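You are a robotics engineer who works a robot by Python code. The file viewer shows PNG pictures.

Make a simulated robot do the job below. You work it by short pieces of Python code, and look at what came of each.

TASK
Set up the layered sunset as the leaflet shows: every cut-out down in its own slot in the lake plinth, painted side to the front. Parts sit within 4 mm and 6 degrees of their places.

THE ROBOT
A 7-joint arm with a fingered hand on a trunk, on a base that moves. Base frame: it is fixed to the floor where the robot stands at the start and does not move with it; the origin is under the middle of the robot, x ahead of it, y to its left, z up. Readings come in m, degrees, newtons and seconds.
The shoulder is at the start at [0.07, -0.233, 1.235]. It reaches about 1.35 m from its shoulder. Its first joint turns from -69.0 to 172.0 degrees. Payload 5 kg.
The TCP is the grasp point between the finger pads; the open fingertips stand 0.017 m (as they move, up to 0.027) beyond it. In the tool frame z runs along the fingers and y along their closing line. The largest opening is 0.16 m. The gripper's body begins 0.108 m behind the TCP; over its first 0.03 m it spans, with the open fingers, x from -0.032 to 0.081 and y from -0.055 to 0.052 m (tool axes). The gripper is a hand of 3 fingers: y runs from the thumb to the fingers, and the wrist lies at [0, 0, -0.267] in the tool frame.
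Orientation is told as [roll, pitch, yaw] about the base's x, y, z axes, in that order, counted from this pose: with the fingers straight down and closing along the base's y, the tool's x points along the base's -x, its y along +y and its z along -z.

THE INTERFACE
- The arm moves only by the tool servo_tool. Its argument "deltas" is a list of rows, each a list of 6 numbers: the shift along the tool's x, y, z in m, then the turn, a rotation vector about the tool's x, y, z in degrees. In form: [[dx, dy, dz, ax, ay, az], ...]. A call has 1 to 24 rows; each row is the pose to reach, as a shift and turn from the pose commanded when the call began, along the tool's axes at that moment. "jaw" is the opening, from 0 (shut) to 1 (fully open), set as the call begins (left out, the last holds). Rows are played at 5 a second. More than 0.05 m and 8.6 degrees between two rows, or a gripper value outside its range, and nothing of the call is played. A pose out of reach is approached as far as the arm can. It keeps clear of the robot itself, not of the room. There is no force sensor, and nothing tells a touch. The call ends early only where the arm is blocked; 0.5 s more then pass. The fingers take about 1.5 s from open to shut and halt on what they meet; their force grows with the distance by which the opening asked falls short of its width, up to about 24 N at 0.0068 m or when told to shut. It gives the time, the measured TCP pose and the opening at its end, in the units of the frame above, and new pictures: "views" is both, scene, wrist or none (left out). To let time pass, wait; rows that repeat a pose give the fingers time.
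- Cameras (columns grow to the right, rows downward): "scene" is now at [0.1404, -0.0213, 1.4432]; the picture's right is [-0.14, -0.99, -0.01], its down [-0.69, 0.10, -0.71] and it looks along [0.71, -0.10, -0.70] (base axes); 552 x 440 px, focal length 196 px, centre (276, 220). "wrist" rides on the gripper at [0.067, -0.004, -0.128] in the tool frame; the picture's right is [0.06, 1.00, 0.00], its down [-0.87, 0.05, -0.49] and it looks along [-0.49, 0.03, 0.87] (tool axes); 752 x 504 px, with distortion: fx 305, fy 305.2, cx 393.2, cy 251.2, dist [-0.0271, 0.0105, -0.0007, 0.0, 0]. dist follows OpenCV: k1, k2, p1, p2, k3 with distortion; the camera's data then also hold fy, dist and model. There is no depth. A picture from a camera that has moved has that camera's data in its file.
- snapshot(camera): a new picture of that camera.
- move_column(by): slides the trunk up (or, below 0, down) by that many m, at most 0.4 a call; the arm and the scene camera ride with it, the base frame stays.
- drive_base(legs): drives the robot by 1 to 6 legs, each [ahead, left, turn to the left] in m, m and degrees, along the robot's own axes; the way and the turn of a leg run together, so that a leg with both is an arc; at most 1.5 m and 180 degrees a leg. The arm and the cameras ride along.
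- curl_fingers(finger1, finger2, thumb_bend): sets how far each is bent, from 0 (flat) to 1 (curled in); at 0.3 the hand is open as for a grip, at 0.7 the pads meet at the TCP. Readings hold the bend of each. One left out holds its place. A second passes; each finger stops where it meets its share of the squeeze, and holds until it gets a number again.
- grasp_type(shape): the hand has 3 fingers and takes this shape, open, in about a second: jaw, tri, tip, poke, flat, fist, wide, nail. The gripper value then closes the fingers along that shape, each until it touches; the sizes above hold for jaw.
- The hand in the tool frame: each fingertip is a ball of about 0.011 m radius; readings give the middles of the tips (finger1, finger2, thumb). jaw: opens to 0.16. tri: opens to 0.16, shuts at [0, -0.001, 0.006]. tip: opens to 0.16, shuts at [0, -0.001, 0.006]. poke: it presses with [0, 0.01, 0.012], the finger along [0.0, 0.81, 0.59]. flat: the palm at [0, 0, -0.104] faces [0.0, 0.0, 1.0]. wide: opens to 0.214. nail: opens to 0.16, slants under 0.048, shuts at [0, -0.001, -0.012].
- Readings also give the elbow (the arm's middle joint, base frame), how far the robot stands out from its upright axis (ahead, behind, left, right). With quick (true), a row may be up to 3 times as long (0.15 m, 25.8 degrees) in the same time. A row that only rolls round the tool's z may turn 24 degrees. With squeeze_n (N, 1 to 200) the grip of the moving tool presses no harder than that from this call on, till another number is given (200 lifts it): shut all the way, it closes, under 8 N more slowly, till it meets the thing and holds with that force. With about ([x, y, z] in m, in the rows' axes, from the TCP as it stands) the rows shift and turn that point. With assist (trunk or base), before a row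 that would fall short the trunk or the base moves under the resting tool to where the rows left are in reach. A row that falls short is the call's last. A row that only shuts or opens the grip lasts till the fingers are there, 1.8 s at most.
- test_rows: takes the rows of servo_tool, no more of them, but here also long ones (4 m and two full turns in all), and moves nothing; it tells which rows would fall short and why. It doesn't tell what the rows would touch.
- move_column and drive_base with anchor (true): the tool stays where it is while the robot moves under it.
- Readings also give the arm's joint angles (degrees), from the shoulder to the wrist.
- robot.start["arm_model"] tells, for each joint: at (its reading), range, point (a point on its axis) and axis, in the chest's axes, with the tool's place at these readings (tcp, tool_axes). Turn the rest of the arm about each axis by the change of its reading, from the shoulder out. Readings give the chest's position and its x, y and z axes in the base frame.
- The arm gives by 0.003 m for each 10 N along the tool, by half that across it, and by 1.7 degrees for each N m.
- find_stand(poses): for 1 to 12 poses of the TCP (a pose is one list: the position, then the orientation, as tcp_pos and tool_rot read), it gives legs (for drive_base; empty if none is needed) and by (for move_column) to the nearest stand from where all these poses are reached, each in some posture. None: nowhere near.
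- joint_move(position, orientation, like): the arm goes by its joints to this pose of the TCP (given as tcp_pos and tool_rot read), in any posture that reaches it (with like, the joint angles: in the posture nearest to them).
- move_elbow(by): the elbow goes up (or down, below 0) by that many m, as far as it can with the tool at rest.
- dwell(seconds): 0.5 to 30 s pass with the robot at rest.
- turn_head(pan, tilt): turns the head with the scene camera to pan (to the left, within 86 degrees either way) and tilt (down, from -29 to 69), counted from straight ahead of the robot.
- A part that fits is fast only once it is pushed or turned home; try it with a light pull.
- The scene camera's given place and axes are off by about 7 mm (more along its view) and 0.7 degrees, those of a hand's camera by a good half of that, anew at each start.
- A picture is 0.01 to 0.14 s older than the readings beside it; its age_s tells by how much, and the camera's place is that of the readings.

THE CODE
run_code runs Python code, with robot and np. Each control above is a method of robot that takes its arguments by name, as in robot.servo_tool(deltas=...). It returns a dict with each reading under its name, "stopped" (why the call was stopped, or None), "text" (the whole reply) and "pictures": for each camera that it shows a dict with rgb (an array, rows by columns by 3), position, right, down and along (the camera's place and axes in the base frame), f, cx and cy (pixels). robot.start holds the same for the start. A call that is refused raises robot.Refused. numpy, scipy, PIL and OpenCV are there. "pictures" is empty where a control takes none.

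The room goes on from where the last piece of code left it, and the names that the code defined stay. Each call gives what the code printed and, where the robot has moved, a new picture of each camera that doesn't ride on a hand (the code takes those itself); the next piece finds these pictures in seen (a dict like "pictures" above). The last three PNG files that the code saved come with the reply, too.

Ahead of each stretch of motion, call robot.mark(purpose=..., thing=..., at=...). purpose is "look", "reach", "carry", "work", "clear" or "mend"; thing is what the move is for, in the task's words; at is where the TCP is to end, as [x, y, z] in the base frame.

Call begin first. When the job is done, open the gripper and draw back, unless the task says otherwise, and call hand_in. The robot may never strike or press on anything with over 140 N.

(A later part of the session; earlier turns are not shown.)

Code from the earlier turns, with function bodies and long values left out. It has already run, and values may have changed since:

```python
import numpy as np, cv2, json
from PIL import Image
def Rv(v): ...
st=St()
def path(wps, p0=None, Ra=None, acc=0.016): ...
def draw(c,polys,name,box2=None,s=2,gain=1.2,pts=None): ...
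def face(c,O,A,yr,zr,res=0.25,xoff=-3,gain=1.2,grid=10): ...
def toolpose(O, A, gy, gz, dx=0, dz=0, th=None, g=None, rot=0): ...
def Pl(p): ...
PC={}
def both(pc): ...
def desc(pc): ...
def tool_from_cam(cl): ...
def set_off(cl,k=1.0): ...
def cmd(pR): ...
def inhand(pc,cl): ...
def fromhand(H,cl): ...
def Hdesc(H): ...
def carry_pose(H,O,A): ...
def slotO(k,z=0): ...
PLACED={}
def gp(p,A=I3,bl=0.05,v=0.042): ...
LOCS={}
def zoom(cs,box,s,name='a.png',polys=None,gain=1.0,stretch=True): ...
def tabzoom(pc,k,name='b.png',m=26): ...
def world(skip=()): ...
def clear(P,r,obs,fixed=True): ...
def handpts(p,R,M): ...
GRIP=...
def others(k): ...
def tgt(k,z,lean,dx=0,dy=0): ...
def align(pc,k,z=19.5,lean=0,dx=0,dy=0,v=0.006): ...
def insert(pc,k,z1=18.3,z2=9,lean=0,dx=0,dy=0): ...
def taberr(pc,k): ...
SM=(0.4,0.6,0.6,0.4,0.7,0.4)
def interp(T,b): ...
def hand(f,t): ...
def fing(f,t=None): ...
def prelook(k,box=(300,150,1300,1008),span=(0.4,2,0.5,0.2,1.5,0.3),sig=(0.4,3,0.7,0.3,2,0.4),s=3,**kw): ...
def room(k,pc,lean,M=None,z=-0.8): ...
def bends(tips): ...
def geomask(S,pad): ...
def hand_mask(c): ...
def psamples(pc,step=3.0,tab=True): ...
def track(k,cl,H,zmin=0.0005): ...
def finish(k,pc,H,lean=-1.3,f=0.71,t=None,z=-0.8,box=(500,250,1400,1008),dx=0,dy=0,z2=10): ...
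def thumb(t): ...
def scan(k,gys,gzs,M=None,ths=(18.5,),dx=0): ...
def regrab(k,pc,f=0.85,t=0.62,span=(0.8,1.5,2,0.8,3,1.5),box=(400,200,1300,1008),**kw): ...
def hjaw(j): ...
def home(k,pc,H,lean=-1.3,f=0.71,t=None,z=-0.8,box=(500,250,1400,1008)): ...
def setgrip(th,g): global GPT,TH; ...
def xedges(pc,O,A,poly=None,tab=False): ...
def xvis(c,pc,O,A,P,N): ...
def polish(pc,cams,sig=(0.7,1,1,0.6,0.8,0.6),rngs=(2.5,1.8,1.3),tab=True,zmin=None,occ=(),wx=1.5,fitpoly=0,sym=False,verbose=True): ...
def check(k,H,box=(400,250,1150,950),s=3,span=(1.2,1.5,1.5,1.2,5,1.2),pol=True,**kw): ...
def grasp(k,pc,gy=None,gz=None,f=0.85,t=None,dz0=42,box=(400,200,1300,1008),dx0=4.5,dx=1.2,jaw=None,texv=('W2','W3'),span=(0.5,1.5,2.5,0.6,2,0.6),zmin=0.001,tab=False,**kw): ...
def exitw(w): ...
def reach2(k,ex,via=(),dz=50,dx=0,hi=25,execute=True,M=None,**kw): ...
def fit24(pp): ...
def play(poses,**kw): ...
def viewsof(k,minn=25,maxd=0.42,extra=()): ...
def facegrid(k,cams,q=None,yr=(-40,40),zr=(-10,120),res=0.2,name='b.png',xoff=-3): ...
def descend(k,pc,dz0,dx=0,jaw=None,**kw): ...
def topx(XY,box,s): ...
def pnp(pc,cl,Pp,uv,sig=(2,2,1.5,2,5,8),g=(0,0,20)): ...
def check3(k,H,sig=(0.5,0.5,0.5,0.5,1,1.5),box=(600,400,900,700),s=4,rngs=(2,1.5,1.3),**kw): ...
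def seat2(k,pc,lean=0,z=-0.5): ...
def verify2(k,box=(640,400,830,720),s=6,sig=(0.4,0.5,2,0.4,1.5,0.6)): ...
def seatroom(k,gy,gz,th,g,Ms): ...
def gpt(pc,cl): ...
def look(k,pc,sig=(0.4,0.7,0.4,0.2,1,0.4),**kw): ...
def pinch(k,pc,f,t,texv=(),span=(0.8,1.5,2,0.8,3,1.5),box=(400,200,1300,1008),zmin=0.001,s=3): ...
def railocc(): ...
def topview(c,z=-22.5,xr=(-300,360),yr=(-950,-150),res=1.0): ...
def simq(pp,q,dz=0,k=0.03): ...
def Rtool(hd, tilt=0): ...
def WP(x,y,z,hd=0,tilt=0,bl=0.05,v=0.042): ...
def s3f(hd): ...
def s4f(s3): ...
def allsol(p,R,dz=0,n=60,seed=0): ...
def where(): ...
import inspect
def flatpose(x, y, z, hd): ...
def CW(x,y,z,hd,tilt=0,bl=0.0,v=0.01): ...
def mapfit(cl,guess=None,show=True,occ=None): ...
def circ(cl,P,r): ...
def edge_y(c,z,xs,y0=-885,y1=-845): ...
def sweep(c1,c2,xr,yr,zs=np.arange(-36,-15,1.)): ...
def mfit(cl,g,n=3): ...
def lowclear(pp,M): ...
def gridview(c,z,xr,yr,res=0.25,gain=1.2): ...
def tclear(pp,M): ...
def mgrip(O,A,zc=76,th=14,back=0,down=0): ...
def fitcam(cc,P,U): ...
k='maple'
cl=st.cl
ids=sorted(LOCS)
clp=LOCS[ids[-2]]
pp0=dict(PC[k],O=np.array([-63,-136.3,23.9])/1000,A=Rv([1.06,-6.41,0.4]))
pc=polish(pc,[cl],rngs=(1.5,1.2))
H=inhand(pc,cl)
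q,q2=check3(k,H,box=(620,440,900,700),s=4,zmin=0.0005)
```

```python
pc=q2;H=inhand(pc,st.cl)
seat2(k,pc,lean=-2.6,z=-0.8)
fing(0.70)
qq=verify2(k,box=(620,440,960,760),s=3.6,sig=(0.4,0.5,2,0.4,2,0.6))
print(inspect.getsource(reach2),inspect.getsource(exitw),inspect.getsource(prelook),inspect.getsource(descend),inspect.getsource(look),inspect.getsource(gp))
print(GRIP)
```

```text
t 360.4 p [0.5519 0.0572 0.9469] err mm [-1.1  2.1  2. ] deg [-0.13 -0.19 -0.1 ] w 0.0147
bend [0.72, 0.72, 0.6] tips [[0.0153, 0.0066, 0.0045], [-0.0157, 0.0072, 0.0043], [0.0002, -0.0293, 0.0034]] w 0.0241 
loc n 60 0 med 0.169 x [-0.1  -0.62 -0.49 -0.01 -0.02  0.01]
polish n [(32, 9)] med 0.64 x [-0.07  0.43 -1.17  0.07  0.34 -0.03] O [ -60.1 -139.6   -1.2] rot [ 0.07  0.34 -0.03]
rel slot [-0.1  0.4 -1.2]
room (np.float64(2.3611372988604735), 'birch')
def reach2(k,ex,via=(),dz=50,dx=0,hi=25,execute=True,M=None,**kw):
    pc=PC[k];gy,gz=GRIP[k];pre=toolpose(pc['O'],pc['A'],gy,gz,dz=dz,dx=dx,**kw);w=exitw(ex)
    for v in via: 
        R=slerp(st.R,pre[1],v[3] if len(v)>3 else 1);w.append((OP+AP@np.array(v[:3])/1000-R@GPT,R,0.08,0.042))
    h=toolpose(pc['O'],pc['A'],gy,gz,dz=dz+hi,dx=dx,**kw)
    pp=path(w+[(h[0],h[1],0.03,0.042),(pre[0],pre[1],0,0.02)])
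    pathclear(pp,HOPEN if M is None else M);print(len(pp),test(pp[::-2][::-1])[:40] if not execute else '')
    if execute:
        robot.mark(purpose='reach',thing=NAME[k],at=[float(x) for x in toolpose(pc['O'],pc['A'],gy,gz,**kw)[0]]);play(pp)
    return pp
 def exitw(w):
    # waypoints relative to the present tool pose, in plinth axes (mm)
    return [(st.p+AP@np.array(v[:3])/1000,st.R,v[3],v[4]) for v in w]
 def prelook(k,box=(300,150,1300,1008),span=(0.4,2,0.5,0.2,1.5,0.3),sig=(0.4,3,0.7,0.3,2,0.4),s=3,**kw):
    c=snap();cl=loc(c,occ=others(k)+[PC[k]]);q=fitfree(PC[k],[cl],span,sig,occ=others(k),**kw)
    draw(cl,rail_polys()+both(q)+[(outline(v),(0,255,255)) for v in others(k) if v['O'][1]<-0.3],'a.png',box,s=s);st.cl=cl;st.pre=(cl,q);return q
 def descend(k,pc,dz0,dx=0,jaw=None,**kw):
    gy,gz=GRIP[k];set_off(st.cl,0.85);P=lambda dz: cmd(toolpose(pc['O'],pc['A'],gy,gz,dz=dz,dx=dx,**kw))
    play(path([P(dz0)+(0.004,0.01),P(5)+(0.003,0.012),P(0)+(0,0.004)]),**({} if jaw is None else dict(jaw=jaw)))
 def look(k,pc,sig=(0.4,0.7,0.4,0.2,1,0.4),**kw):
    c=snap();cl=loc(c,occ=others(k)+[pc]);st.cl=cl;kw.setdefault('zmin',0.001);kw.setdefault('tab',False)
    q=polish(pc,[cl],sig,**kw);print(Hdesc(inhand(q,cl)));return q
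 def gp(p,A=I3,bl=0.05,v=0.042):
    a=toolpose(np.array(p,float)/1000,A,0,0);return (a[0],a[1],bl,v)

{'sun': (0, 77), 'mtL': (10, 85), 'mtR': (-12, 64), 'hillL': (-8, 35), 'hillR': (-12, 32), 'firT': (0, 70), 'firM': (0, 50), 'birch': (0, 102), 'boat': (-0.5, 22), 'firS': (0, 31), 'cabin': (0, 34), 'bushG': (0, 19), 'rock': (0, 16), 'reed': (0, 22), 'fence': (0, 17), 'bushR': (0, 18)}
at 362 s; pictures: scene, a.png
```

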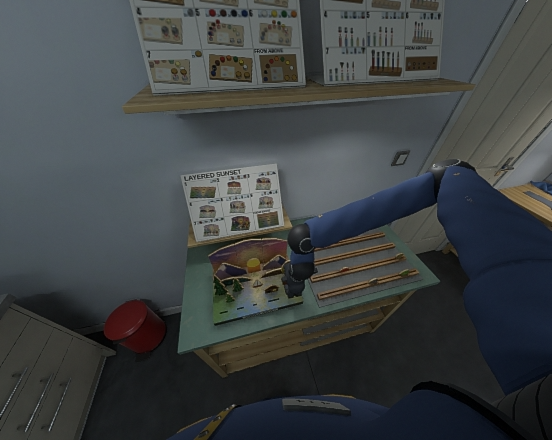

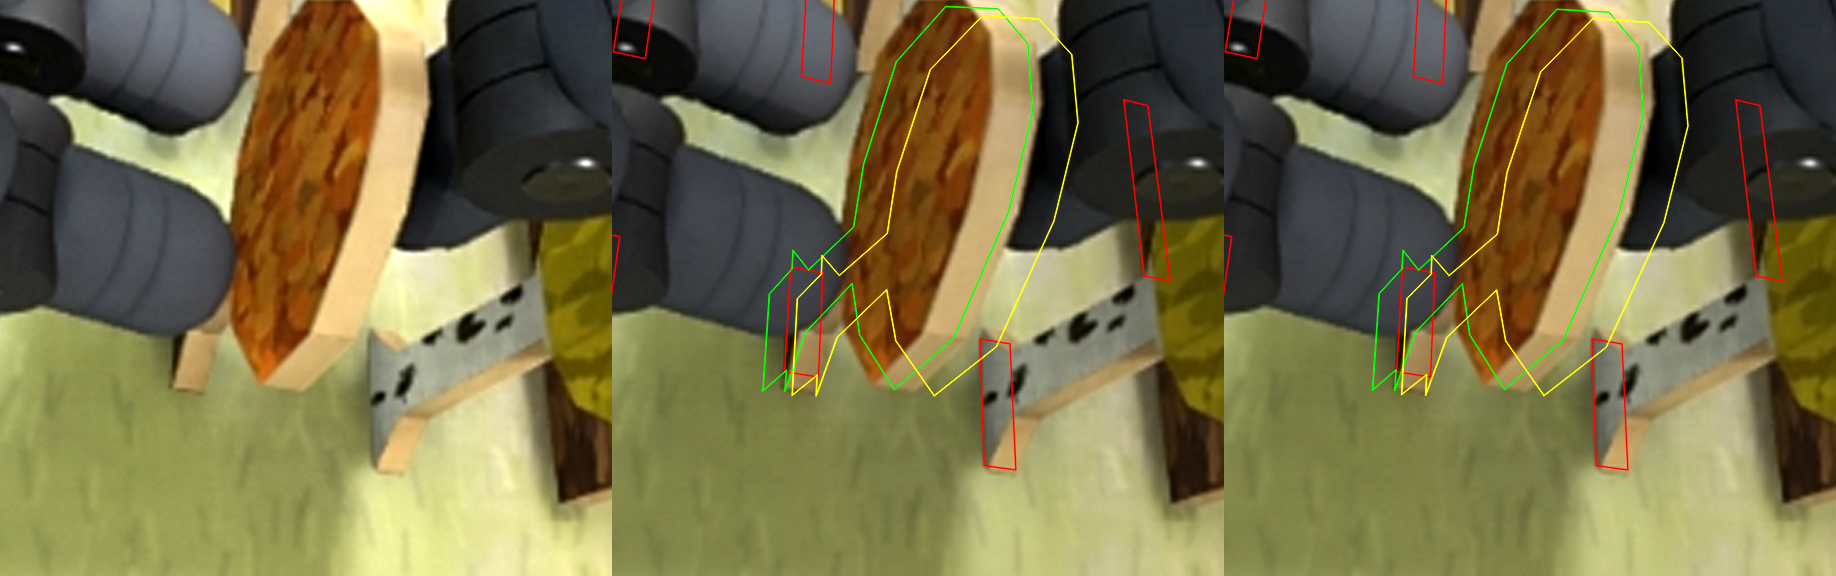

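```python
cl=st.cl
q=dict(PC[k],O=slotO(k)+[-0.0003,0,0.0002],A=Rv([0,-3.5,0]));q=polish(q,[cl],(0.4,0.5,1,0.6,1.5,0.6),rngs=(3,2,1.3),tab=False,zmin=0.0005)
zoom([cl],(660,420,960,720),8,'a.png',polys=[both(q)])
p_,R_=tool_from_cam(cl);print([np.round(q['A'].T@(Pl(p_+R_@np.array(t))-q['O']*1000),1).tolist() for t in st.last['fingertips']])
for kk in ('bushG','rock','reed','fence','bushR'):
    print(kk,desc(PC[kk]),PC[kk]['L'],np.round(np.array(PC[kk]['poly']),1).tolist())
    try: print('   ',viewsof(kk)[-14:])
    except Exception as e: print('err',e)
```

```text
polish n [(76, 12)] med 0.15 x [-0.32  0.04  0.77  0.09  0.43  0.11] O [ -60.7 -140.     1. ] rot [ 0.08 -3.07  0.11]
[[-20.0, -15.4, 58.3], [-20.7, 15.6, 58.8], [14.4, -0.4, 68.9]]
bushG O [-126.2 -697.4   -3.4] rot [0.   0.   0.31] 32 [[23.0, 0.0], [28.0, 14.8], [20.0, 29.3], [7.0, 38.3], [-7.0, 38.3], [-20.0, 29.3], [-28.0, 14.8], [-23.0, 0.0]]
    [(6, 27, [-24, 260, 279]), (27, 47, [-166, 74, 105]), (28, 37, [-103, 63, 98]), (29, 37, [-103, 64, 98]), (30, 37, [-117, 59, 172]), (83, 29, [217, -107, 256]), (96, 33, [126, -13, 221]), (103, 55, [123, -100, 210]), (104, 40, [131, -103, 163]), (105, 49, [130, -104, 162]), (127, 35, [19, -197, 130]), (128, 29, [-36, -197, 126]), (129, 30, [-36, -197, 126]), (130, 50, [-83, -197, 170])]
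rock O [-127.1 -527.9   -3.4] rot [0.   0.   0.31] 28 [[23.0, 0.0], [22.0, 12.3], [15.0, 22.3], [5.0, 27.3], [-5.0, 27.3], [-15.0, 22.3], [-22.0, 12.3], [-23.0, 0.0]]
    [(5, 43, [-66, -87, 303]), (6, 43, [-24, 91, 279]), (35, 35, [94, -110, 233]), (36, 39, [98, -109, 185]), (49, 43, [5, -53, 232]), (50, 28, [0, -50, 177]), (89, 33, [289, 185, 218])]
reed O [ -41.1 -734.    -3.4] rot [0.   0.   0.31] 15 [[12.5, 0.0], [18.0, 32.3], [8.0, 40.3], [-8.0, 40.3], [-18.0, 32.3], [-12.5, 0.0]]
    [(3, 44, [-145, -37, 368]), (5, 37, [-151, 119, 303]), (21, 37, [204, -44, 331]), (28, 39, [-188, 100, 98]), (29, 41, [-188, 101, 98]), (30, 27, [-202, 96, 172]), (83, 35, [132, -70, 256]), (84, 46, [136, -76, 179]), (96, 32, [41, 24, 221]), (97, 25, [45, 17, 159]), (98, 25, [43, 18, 159]), (103, 41, [38, -63, 210]), (105, 25, [45, -67, 162]), (127, 49, [-66, -160, 130])]
fence O [ 172.3 -484.4   -3.2] rot [  0.01  -0.01 -10.4 ] 48 [[34.6, 0.0], [34.7, 28.2], [-34.7, 28.2], [-34.6, 0.0]]
    [(90, 67, [-39, 135, 159]), (91, 68, [-39, 134, 159]), (96, 37, [-129, -253, 221]), (103, 70, [-115, -338, 210]), (104, 70, [-107, -341, 162]), (105, 70, [-108, -341, 162]), (110, 70, [94, -122, 203]), (111, 44, [93, -123, 155]), (112, 35, [95, -120, 131]), (113, 37, [95, -121, 132]), (114, 44, [95, -122, 137]), (115, 44, [95, -122, 137]), (116, 35, [93, -116, 132]), (117, 37, [94, -119, 132])]
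bushR O [ -42.7 -427.6   -3.4] rot [-0.   -0.25  0.5 ] 36 [[22.1, 0.0], [25.9, 13.3], [18.4, 25.9], [6.3, 34.2], [-6.3, 34.2], [-18.4, 25.9], [-25.9, 13.3], [-22.1, 0.0]]
    [(49, 45, [-80, -153, 233]), (50, 38, [-85, -150, 178]), (61, 41, [-56, -225, 185]), (62, 41, [-60, -223, 145]), (67, 35, [99, -111, 283]), (68, 42, [109, -109, 215]), (69, 43, [109, -110, 215]), (70, 31, [111, -110, 217]), (71, 31, [111, -110, 217]), (72, 42, [111, -110, 217]), (89, 49, [206, 85, 217]), (90, 44, [202, 81, 159]), (91, 45, [202, 81, 159]), (96, 41, [41, -283, 221])]
at 362 s; pictures: a.png
```

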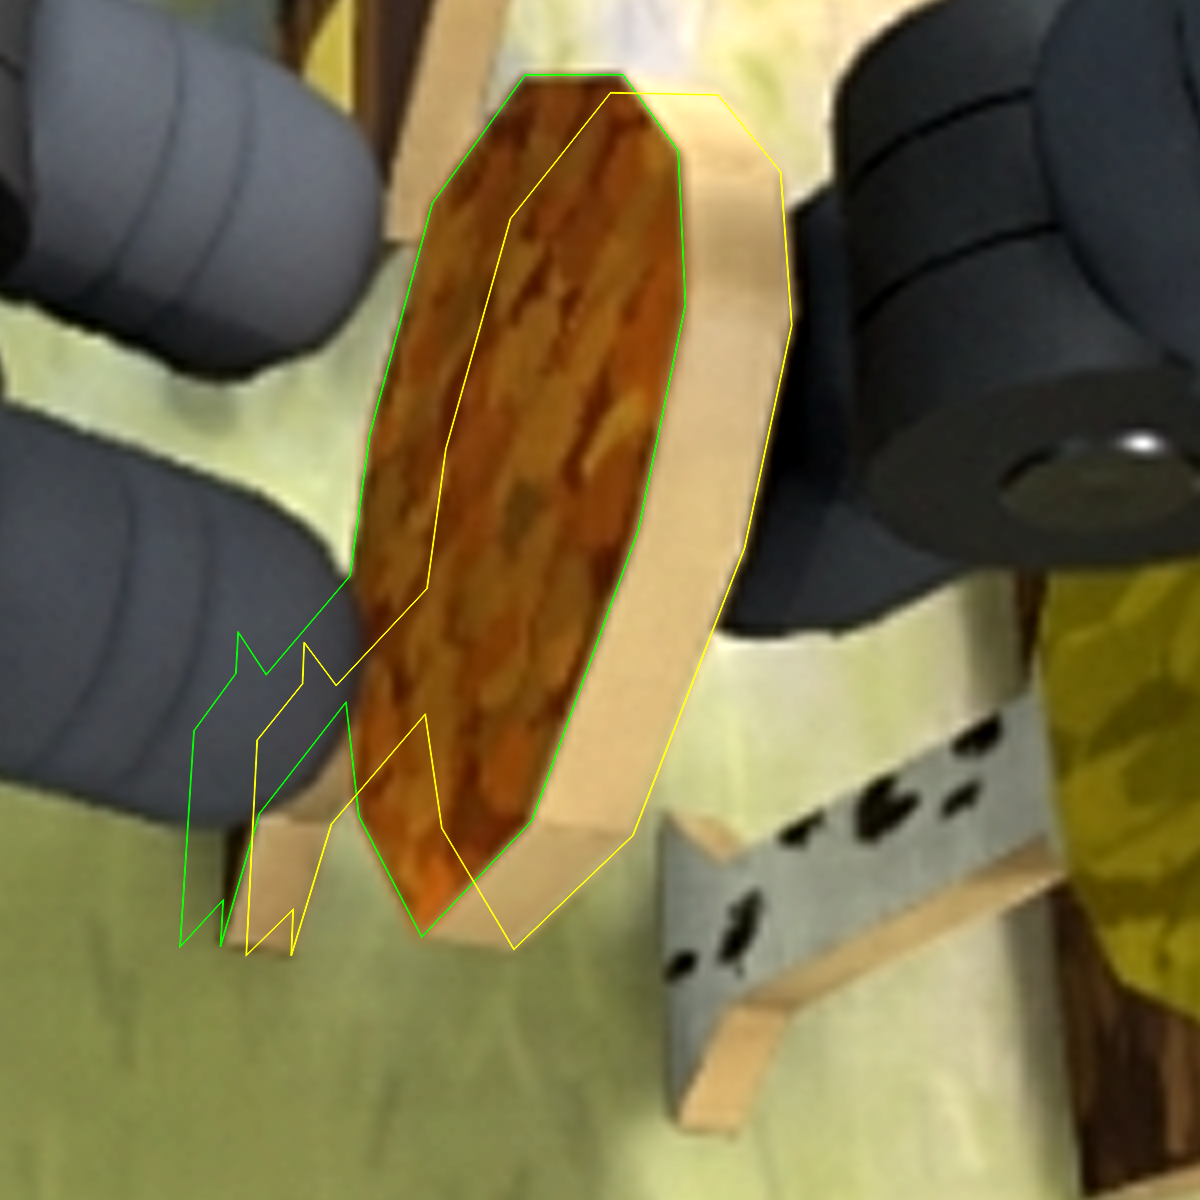

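```python
def fg(k,ids,q=None,name='b.png',yr=(-38,38),zr=(-8,52),res=0.2):
    q=PC[k] if q is None else q;ims=[]
    for i in ids:
        c=LOCS[i];xo=-3 if (c['position']-q['O'])@q['A'][:,0]<0 else 3
        im=face(c,q['O'],q['A'],yr,zr,res,xoff=xo,grid=0).copy();p=np.array(list(q['poly']))
        cv2.polylines(im,[np.round(np.c_[(yr[1]-p[:,0])/res,(zr[1]-p[:,1])/res]*16).astype(np.int32)],True,(255,0,0),1,cv2.LINE_AA,4);cv2.putText(im,str(i),(3,14),0,0.5,(255,255,0),1);ims.append(im)
    return np.concatenate(ims,1)
VW={'bushG':[27,28,103,105,130],'rock':[5,6,35,36,49],'reed':[3,28,84,103,127]}
NEW={}
for kk,ids in VW.items():
    cams=[LOCS[i] for i in ids];q=dict(PC[kk]);q.pop('k',None)
    for rg in ((3,2,1.5),(2,1.5,1.2)): q=polish(q,cams,sig=(0.7,2,0.3,0.3,1.5,0.5),rngs=rg,tab=False,zmin=0.0,fitpoly=1.5,sym=(kk!='rock'),occ=[v for v in others(kk) if v['O'][1]<-0.3])
    NEW[kk]=q;print(kk,np.round(np.array(q['poly']),1).tolist())
Image.fromarray(np.concatenate([fg(kk,ids,NEW[kk]) for kk,ids in VW.items()],0)).save('b.png')
```

```text
polish n [(34, 10), (15, 9), (45, 14), (46, 11), (48, 10)] med 0.31 x [ 0.08 -0.31  0.04 -0.14  0.43 -0.33] O [-126.1 -697.7   -3.4] rot [-0.14  0.43 -0.01]
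polish n [(31, 7), (10, 9), (42, 14), (43, 10), (46, 11)] med 0.28 x [-0.01 -0.02  0.01  0.03  0.02  0.05] O [-126.1 -697.8   -3.3] rot [-0.1   0.45  0.03]
bushG [[22.8, 0.0], [27.7, 15.9], [20.3, 28.8], [7.0, 38.3], [-7.0, 38.3], [-20.3, 28.8], [-27.7, 15.9], [-22.8, 0.0]]
polish n [(42, 10), (43, 4), (21, 3), (16, 3), (43, 9)] med 0.23 x [ 0.57 -0.6   0.34 -0.04 -1.37  0.85] O [-126.6 -528.5   -3.1] rot [-0.03 -1.37  1.16]
polish n [(43, 9), (43, 3), (23, 6), (27, 6), (46, 9)] med 0.17 x [-0.17  0.15  0.21 -0.06  0.24 -0.25] O [-126.7 -528.4   -2.9] rot [-0.09 -1.13  0.9 ]
rock [[25.4, 0.0], [21.5, 10.8], [14.4, 22.0], [1.2, 29.6], [-4.6, 29.5], [-11.2, 29.8], [-23.6, 14.9], [-23.4, 0.0]]
polish n [(20, 4), (7, 1), (27, 5), (23, 6), (42, 6)] med 0.45 x [ 0.42 -0.39  0.2   0.06 -0.64  0.31] O [ -40.7 -734.4   -3.2] rot [ 0.07 -0.64  0.62]
polish n [(19, 1), (9, 1), (25, 4), (18, 6), (41, 8)] med 0.35 x [ 0.23  0.05  0.05  0.08 -0.43  0.01] O [ -40.4 -734.3   -3.1] rot [ 0.15 -1.07  0.63]
reed [[11.5, 0.0], [18.9, 34.4], [6.6, 41.1], [-6.6, 41.1], [-18.9, 34.4], [-11.5, 0.0]]
at 362 s; pictures: b.png
```

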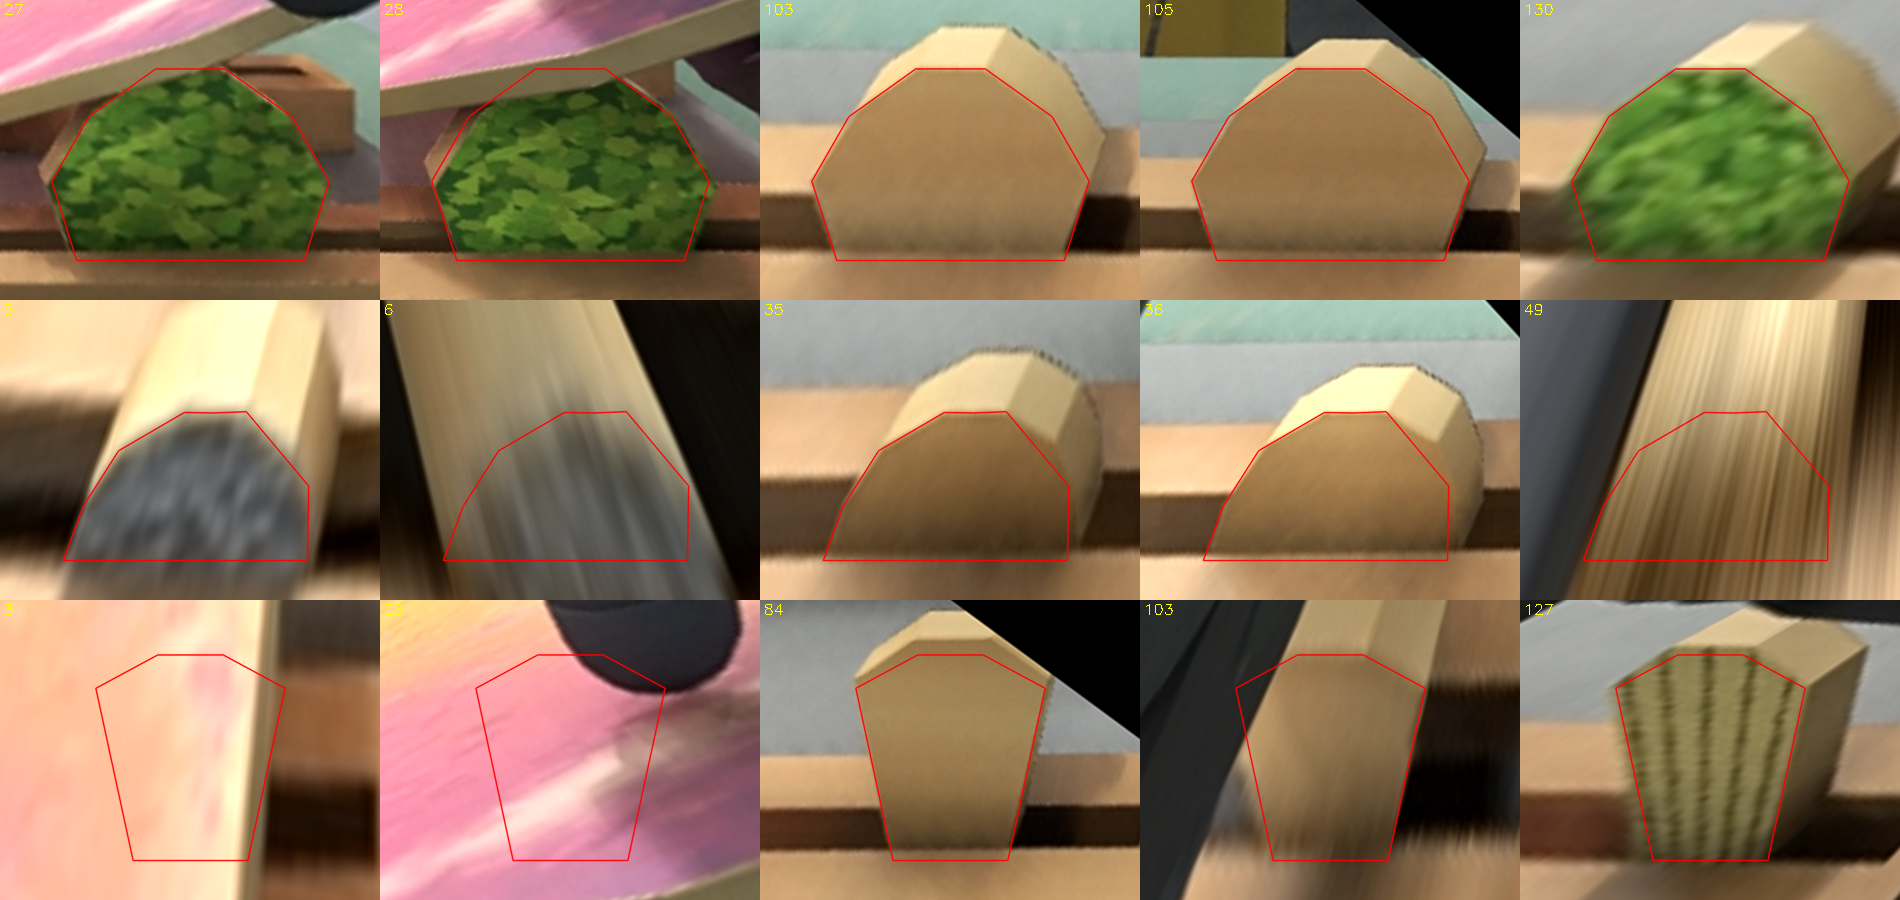

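```python
PC['bushG']=NEW['bushG']
cams=[LOCS[i] for i in (83,84,96,97,103,105,127)];q=dict(PC['reed'],poly=[(11.5,0),(19,34.8),(7,41.5),(-7,41.5),(-19,34.8),(-11.5,0)]);q.pop('k',None)
for rg in ((3,2,1.5),(2,1.5,1.2)): q=polish(q,cams,sig=(0.7,2,0.3,0.3,1.5,0.5),rngs=rg,tab=False,zmin=0.0,fitpoly=1.5,sym=True)
PC['reed']=q;print(np.round(np.array(q['poly']),1).tolist())
Image.fromarray(fg('reed',(83,84,96,97,127))).save('a.png')
q=NEW['rock'];ims=[]
for i in (35,36,89,5):
    c=LOCS[i];xo=-3 if (c['position']-q['O'])@q['A'][:,0]<0 else 3
    ims.append(face(c,q['O'],q['A'],(-36,36),(-6,42),0.08,xoff=xo,grid=10))
Image.fromarray(np.concatenate([np.concatenate(ims[:2],1),np.concatenate(ims[2:],1)],0)).save('b.png')
```

```text
polish n [(30, 9), (15, 4), (23, 1), (23, 3), (19, 6), (17, 3), (44, 9)] med 0.36 x [ 0.38  0.1   0.04  0.46 -0.45  0.22] O [ -40.7 -733.9   -3.4] rot [ 0.46 -0.45  0.53]
polish n [(20, 9), (16, 4), (23, 1), (22, 3), (18, 6), (16, 3), (44, 10)] med 0.31 x [-0.05  0.09  0.06  0.23  0.12  0.08] O [ -40.7 -733.8   -3.3] rot [ 0.69 -0.32  0.61]
[[11.6, 0.0], [19.4, 35.8], [6.9, 41.8], [-6.9, 41.8], [-19.4, 35.8], [-11.6, 0.0]]
at 362 s; pictures: a.png, b.png
```

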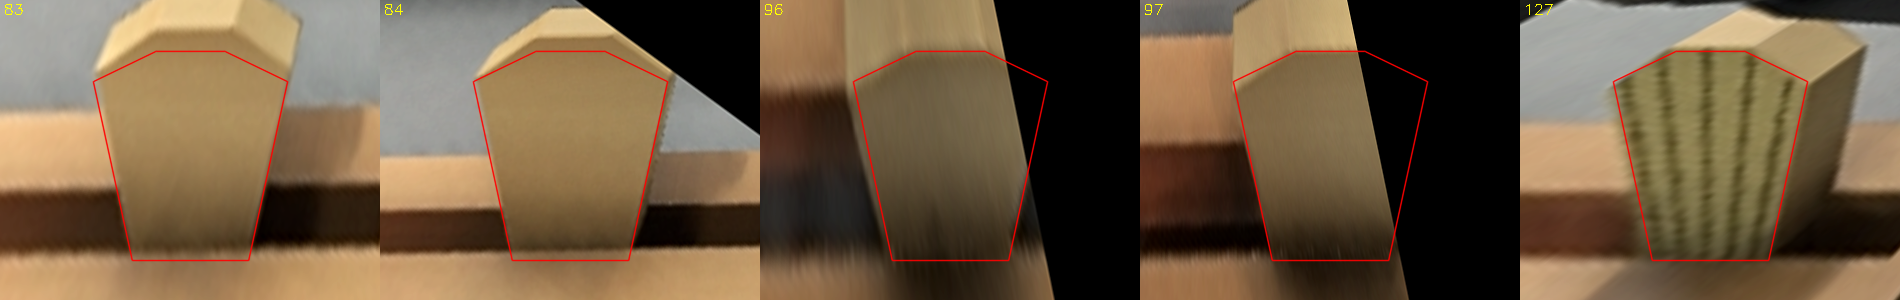

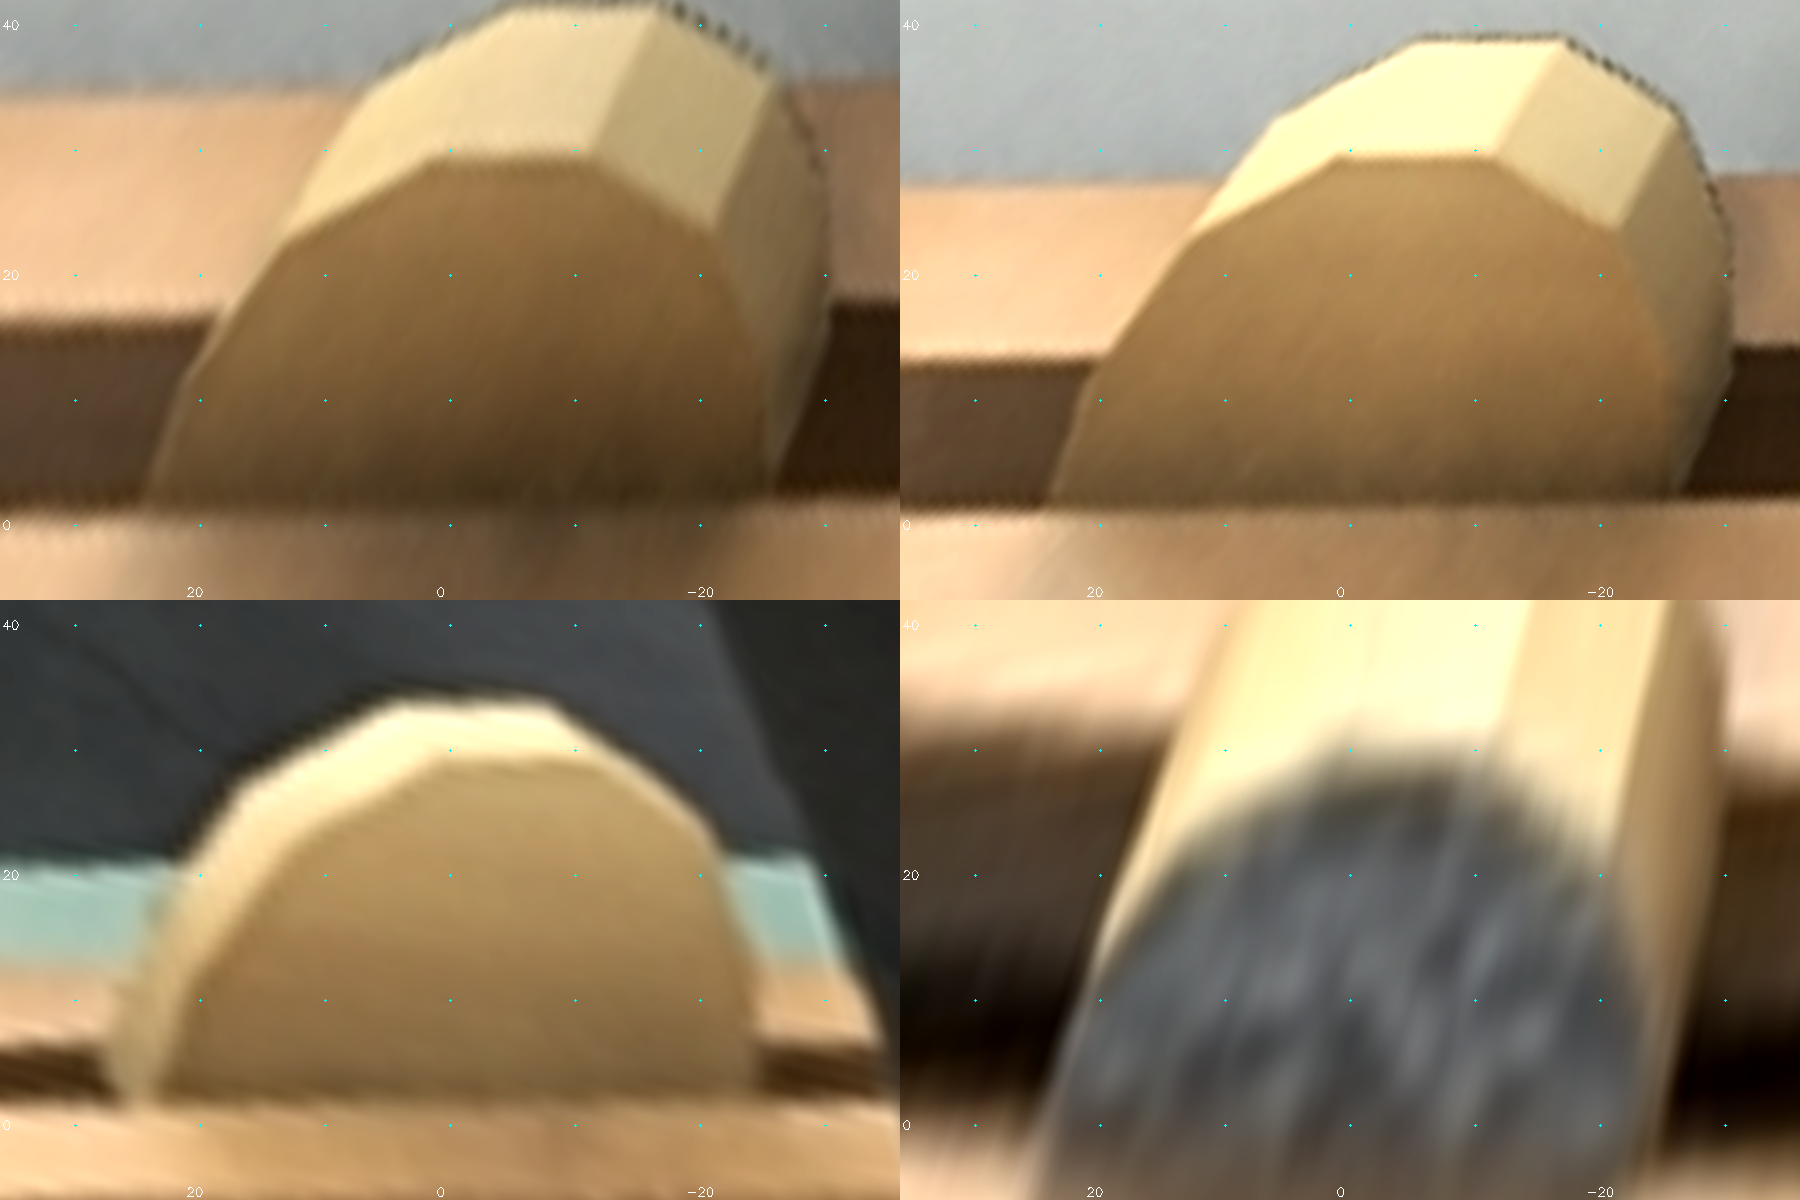

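```python
q=dict(NEW['rock'],O=NEW['rock']['O']+[0,-0.0005,-0.0003],poly=[(25,0),(21.5,11.8),(13.3,23.3),(1.8,29.9),(-11,29.8),(-20.5,23.8),(-24.8,12.3),(-25,0)])
q=polish(q,[LOCS[i] for i in (5,35,36,89,49)],sig=(0.7,0.3,0.2,0.3,1.5,0.5),rngs=(2,1.5,1.2),tab=False,zmin=0.0,fitpoly=0.7);print(np.round(np.array(q['poly']),1).tolist())
PC['rock']=q
PLACED['maple']=dict(PC['maple'],O=slotO('maple'),A=Rv([0,-3,0]))
print({kk:np.round(slotO(kk)*1000).tolist() for kk in PC})
for kk,gy,gz in (('bushG',0,24),('rock',-2.5,19),('reed',0,28),('fence',0,20),('fence',-12,20),('bushR',0,22)):
    seatroom(kk,gy,gz,0,(0,5.5),[hjaw(0.04),hjaw(0.11),hjaw(0.16)])
    seatroom(kk,gy,gz,15,(-5.5,2.3),[hand(0.755,0.675),hand(0.74,0.635),hand(0.7,0.66),hjaw(0.15)])
    seatroom(kk,gy,gz,22,(-18.5,-2),[hand(0.79,0.62),hand(0.77,0.59)])
```

```text
polish n [(46, 16), (36, 13), (35, 15), (37, 0), (47, 12)] med 0.18 x [-0.24  0.16 -0.07  0.05  0.59 -0.53] O [-127.  -528.7   -3.2] rot [-0.05 -0.54  0.37]
[[25.5, 0.0], [21.5, 12.0], [14.1, 23.0], [1.5, 30.0], [-10.6, 30.0], [-20.4, 23.6], [-25.0, 11.3], [-25.3, 0.0]]
{'skyL': [100.0, 120.0, 0.0], 'skyM': [100.0, 0.0, 0.0], 'skyR': [100.0, -120.0, 0.0], 'mtL': [60.0, 103.0, 0.0], 'sun': [60.0, -8.0, 0.0], 'hillL': [20.0, 88.0, 0.0], 'hillR': [20.0, -95.0, 0.0], 'bushR': [-100.0, -148.0, 0.0], 'bushG': [-100.0, 148.0, 0.0], 'firM': [-20.0, 78.0, 0.0], 'firT': [-20.0, 150.0, 0.0], 'firS': [-60.0, 116.0, 0.0], 'birch': [-20.0, -150.0, 0.0], 'rock': [-100.0, 78.0, 0.0], 'reed': [-100.0, 17.0, 0.0], 'cabin': [-60.0, -66.0, 0.0], 'fence': [-100.0, -66.0, 0.0], 'boat': [-20.0, -8.0, 0.0], 'mtR': [60.0, -112.0, 0.0], 'maple': [-60.0, -140.0, 0.0]}
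bushG 0 24 0 seat ['10.1 firS', '7.5 firT', '5.6 firT'] pick ['10.8 rail5', '11.9 rail5', '13.4 rail5']
bushG 0 24 15 seat ['14.1 plinth', '12.1 firS', '5.7 plinth', '2.7 plinth'] pick ['11.7 rail5', '11.0 rail5', '3.4 rail5', '6.6 rail5']
bushG 0 24 22 seat ['10.8 plinth', '10.3 plinth'] pick ['8.4 rail5', '8.0 rail5']
rock -2.5 19 0 seat ['8.1 plinth', '7.5 firM', '5.6 firM'] pick ['5.8 rail5', '7.3 rail5', '9.3 rail5']
rock -2.5 19 15 seat ['9.1 plinth', '8.3 plinth', '0.7 plinth', '-2.3 plinth'] pick ['7.0 rail5', '6.0 rail5', '-1.5 rail5', '4.5 rail5']
rock -2.5 19 22 seat ['5.8 plinth', '5.3 plinth'] pick ['3.7 rail5', '3.0 rail5']
reed 0 28 0 seat ['17.1 plinth', '17.2 plinth', '17.3 plinth'] pick ['14.5 rail4', '15.3 rail4', '16.5 rail4']
reed 0 28 15 seat ['18.1 plinth', '17.3 plinth', '9.7 plinth', '6.7 plinth'] pick ['15.9 rail4', '14.8 rail4', '7.1 rail4', '8.8 rail4']
reed 0 28 22 seat ['14.8 plinth', '14.3 plinth'] pick ['7.6 bushG', '6.4 bushG']
fence 0 20 0 seat ['-11.9 cabin', '-11.6 cabin', '-11.6 cabin'] pick ['12.1 rail1', '9.2 rail2', '7.8 rail2']
fence 0 20 15 seat ['0.9 cabin', '-2.8 cabin', '-0.3 cabin', '-1.7 cabin'] pick ['13.7 rail1', '11.4 rail1', '4.7 rail2', '-3.1 rail2']
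fence 0 20 22 seat ['6.8 plinth', '6.3 plinth'] pick ['7.4 rail2', '4.4 rail2']
fence -12 20 0 seat ['-9.7 cabin', '-10.6 cabin', '-11.3 cabin'] pick ['10.8 rail2', '8.3 rail2', '7.4 rail2']
fence -12 20 15 seat ['3.1 cabin', '-0.7 cabin', '1.6 cabin', '-1.3 plinth'] pick ['14.0 rail2', '11.4 rail2', '3.6 rail2', '-3.5 rail2']
fence -12 20 22 seat ['6.8 plinth', '6.3 plinth'] pick ['7.4 rail2', '4.3 rail2']
bushR 0 22 0 seat ['-11.9 maple', '-11.6 maple', '-11.3 maple'] pick ['8.8 rail4', '10.2 rail4', '12.1 rail4']
bushR 0 22 15 seat ['-13.0 maple', '-12.7 maple', '-13.0 maple', '-12.7 maple'] pick ['9.8 rail4', '8.9 rail4', '1.4 rail4', '6.4 rail4']
bushR 0 22 22 seat ['0.7 maple', '-1.6 maple'] pick ['6.5 rail4', '6.0 rail4']
at 362 s; pictures: none, as the robot has not moved
```

```python
k='bushG';setgrip(15,(-5.5,2.3));GRIP[k]=(0,24.5)
ex=[(0,0,42,0.012,0.012),(-8,-25,62,0.02,0.03)]
pp=reach2(k,ex,via=[(-115,-380,125,1)],dz=42,dx=0,execute=False,M=hand(0.72,0.61))
```

```text
hand  0:2birch 1:2birch 2:5maple 3:9birch 4:19birch 18:16bushG
19 every row is in reach
fingertips at the
at 362 s; pictures: scene
```

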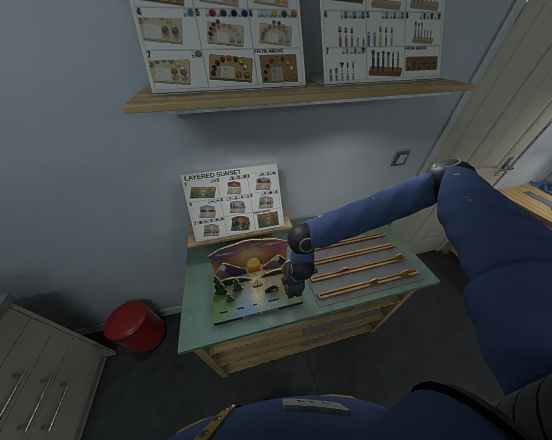

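```python
pp=reach2(k,ex,via=[(-115,-380,125,1)],dz=42,dx=0,execute=True,M=hand(0.72,0.61))
pc=prelook(k,box=(400,250,1200,900),s=4)
pc=polish(pc,[st.cl],(0.4,0.7,0.4,0.2,1,0.4),zmin=0.001,tab=False);st.pre=(st.cl,pc)
```

```text
hand  0:2birch 1:2birch 2:5maple 3:9birch 4:19birch 18:16bushG
19 
t 366.5 p [ 0.5573 -0.5005  0.9413] err mm [-0.1  2.8 -1.6] deg [-0.18  0.13 -0.04] w 0.0263
loc n 0 505 med 0.09 x [ 1.24  0.34  1.24  0.04 -0.08  0.08]
fit n [31] med 0.16 inl 0.9 x [-0.06  0.21 -0.21 -0.09 -0.11  0.31] sd [0.27 0.27 0.66 0.3  0.53 0.26]
coarse [ 0.  -0.1  0.3  0.1 -0.1 -0. ] score 3.85 next 0.00 O [-126.1 -697.9   -3.3] rot [-0.09  0.24  0.33]
polish n [(32, 11)] med 0.16 x [-0.05 -0.06  0.1   0.1   0.03  0.06] O [-126.2 -697.9   -3.2] rot [0.01 0.27 0.39]
at 367 s; pictures: scene, a.png
```

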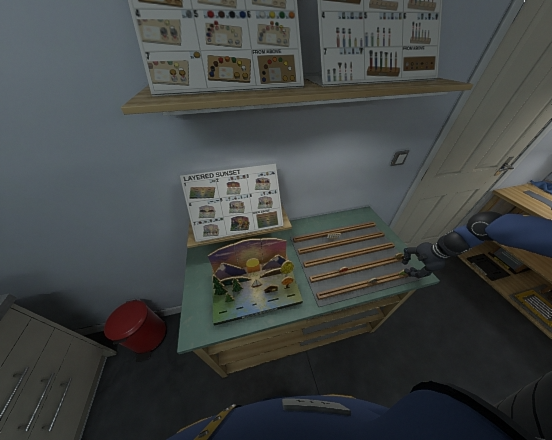

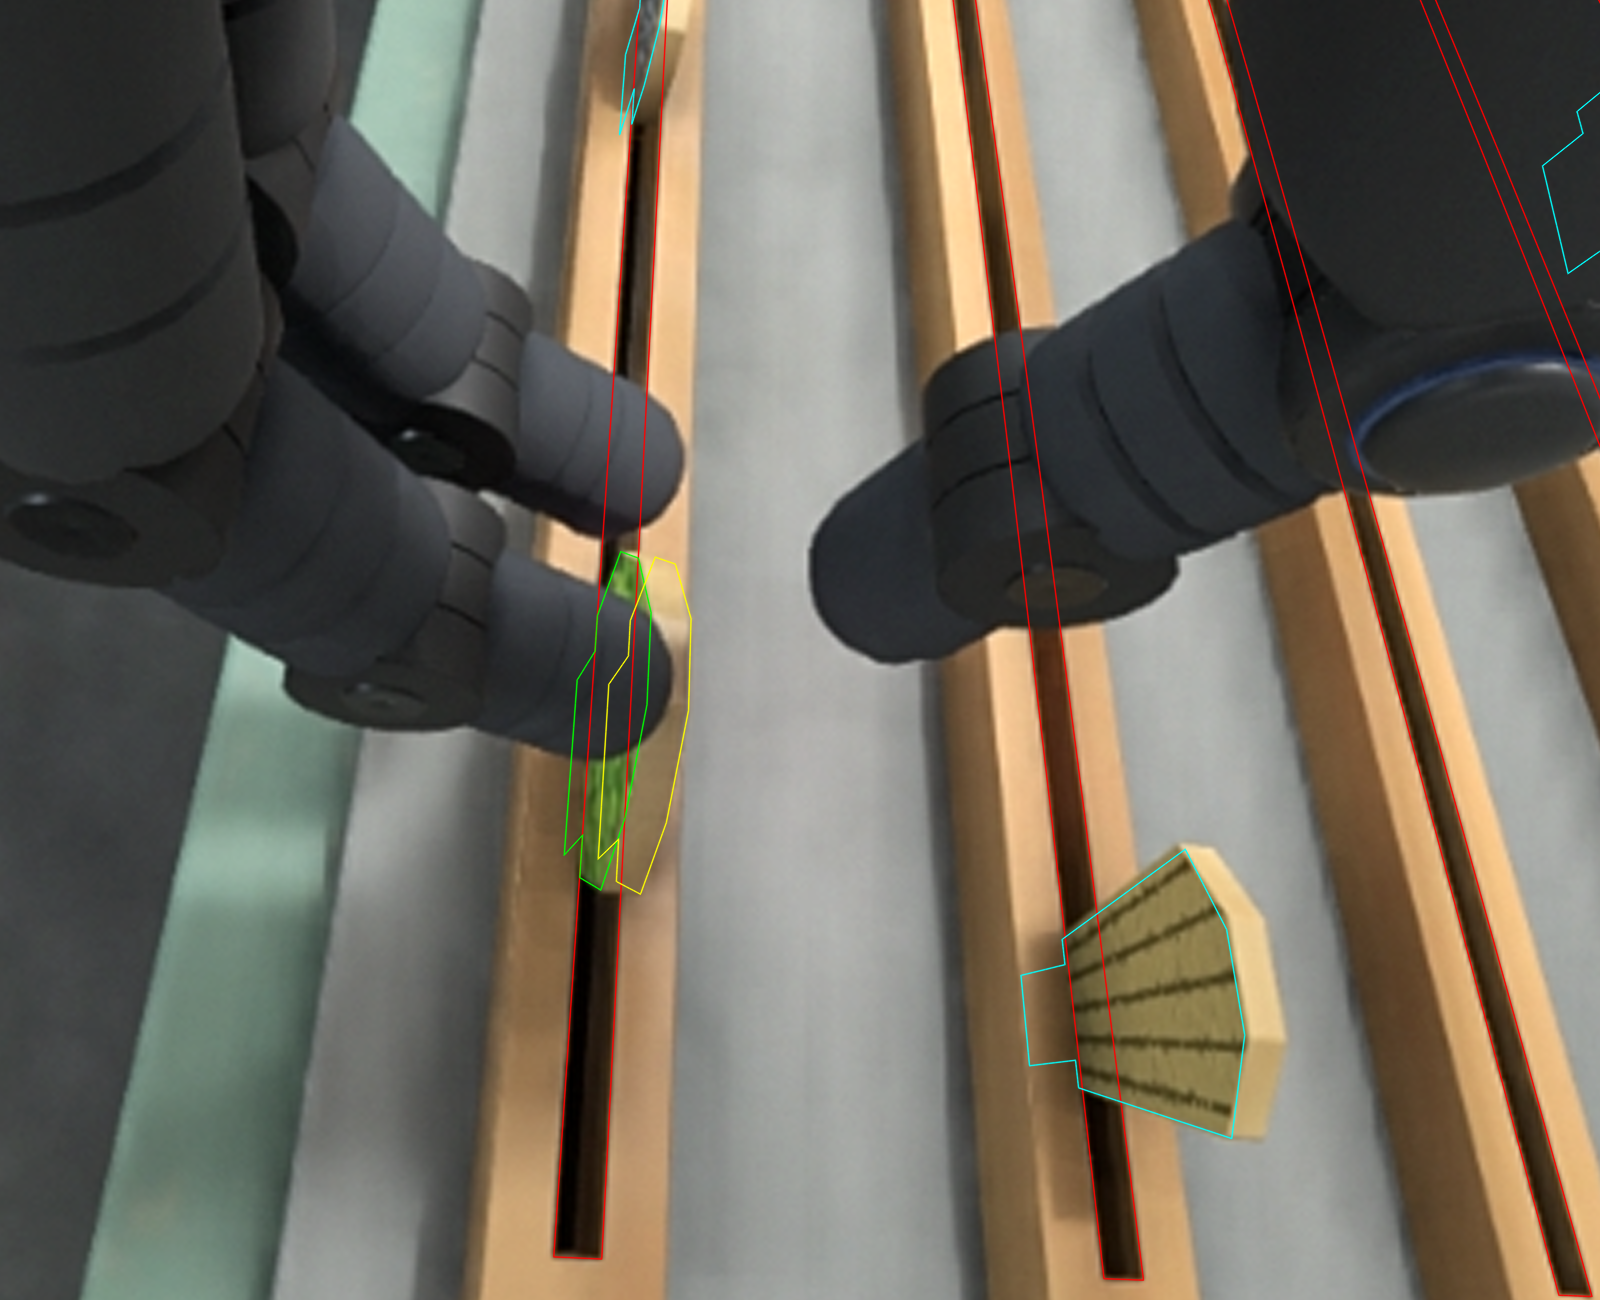

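```python
def descend2(k,pc,dz0,dxa,dxb=0,dzb=4,jaw=None,**kw):
    gy,gz=GRIP[k];set_off(st.cl,0.85);P=lambda dz,dx: cmd(toolpose(pc['O'],pc['A'],gy,gz,dz=dz,dx=dx,**kw))
    play(path([P(dz0,dxa)+(0.004,0.01),P(dzb,dxa)+(0.002,0.012),P(0,dxb)+(0,0.004)]),**({} if jaw is None else dict(jaw=jaw)))
print(st.last['fingertips'])
descend2(k,pc,32,-3,-0.3)
pc=look(k,pc)
draw(st.cl,both(pc),'a.png',(500,350,1100,800),s=4)
```

```text
[[0.0152, 0.0098, 0.0063], [-0.0155, 0.0101, 0.0059], [0.0001, -0.0277, 0.0054]]
offset mm [ 1.3 -2.   0.8] deg [ 0.1  -0.13  0.16]
t 368.0 p [ 0.5579 -0.5037  0.8997] err mm [-0.   2.1 -2.2] deg [ 0.14 -0.12 -0.06] w 0.0263
loc n 0 346 med 0.091 x [-0.01  1.22  0.26 -0.02 -0.07  0.14]
polish n [(45, 12)] med 0.21 x [ 0.11 -0.01 -0.05 -0.05 -0.13 -0.2 ] O [-126.1 -697.9   -3.2] rot [-0.04  0.14  0.2 ]
grip point in piece [-0.1  0.3 23.9] piece rot in hand [-0.25  0.07 -0.13]
at 368 s; pictures: scene, a.png
```

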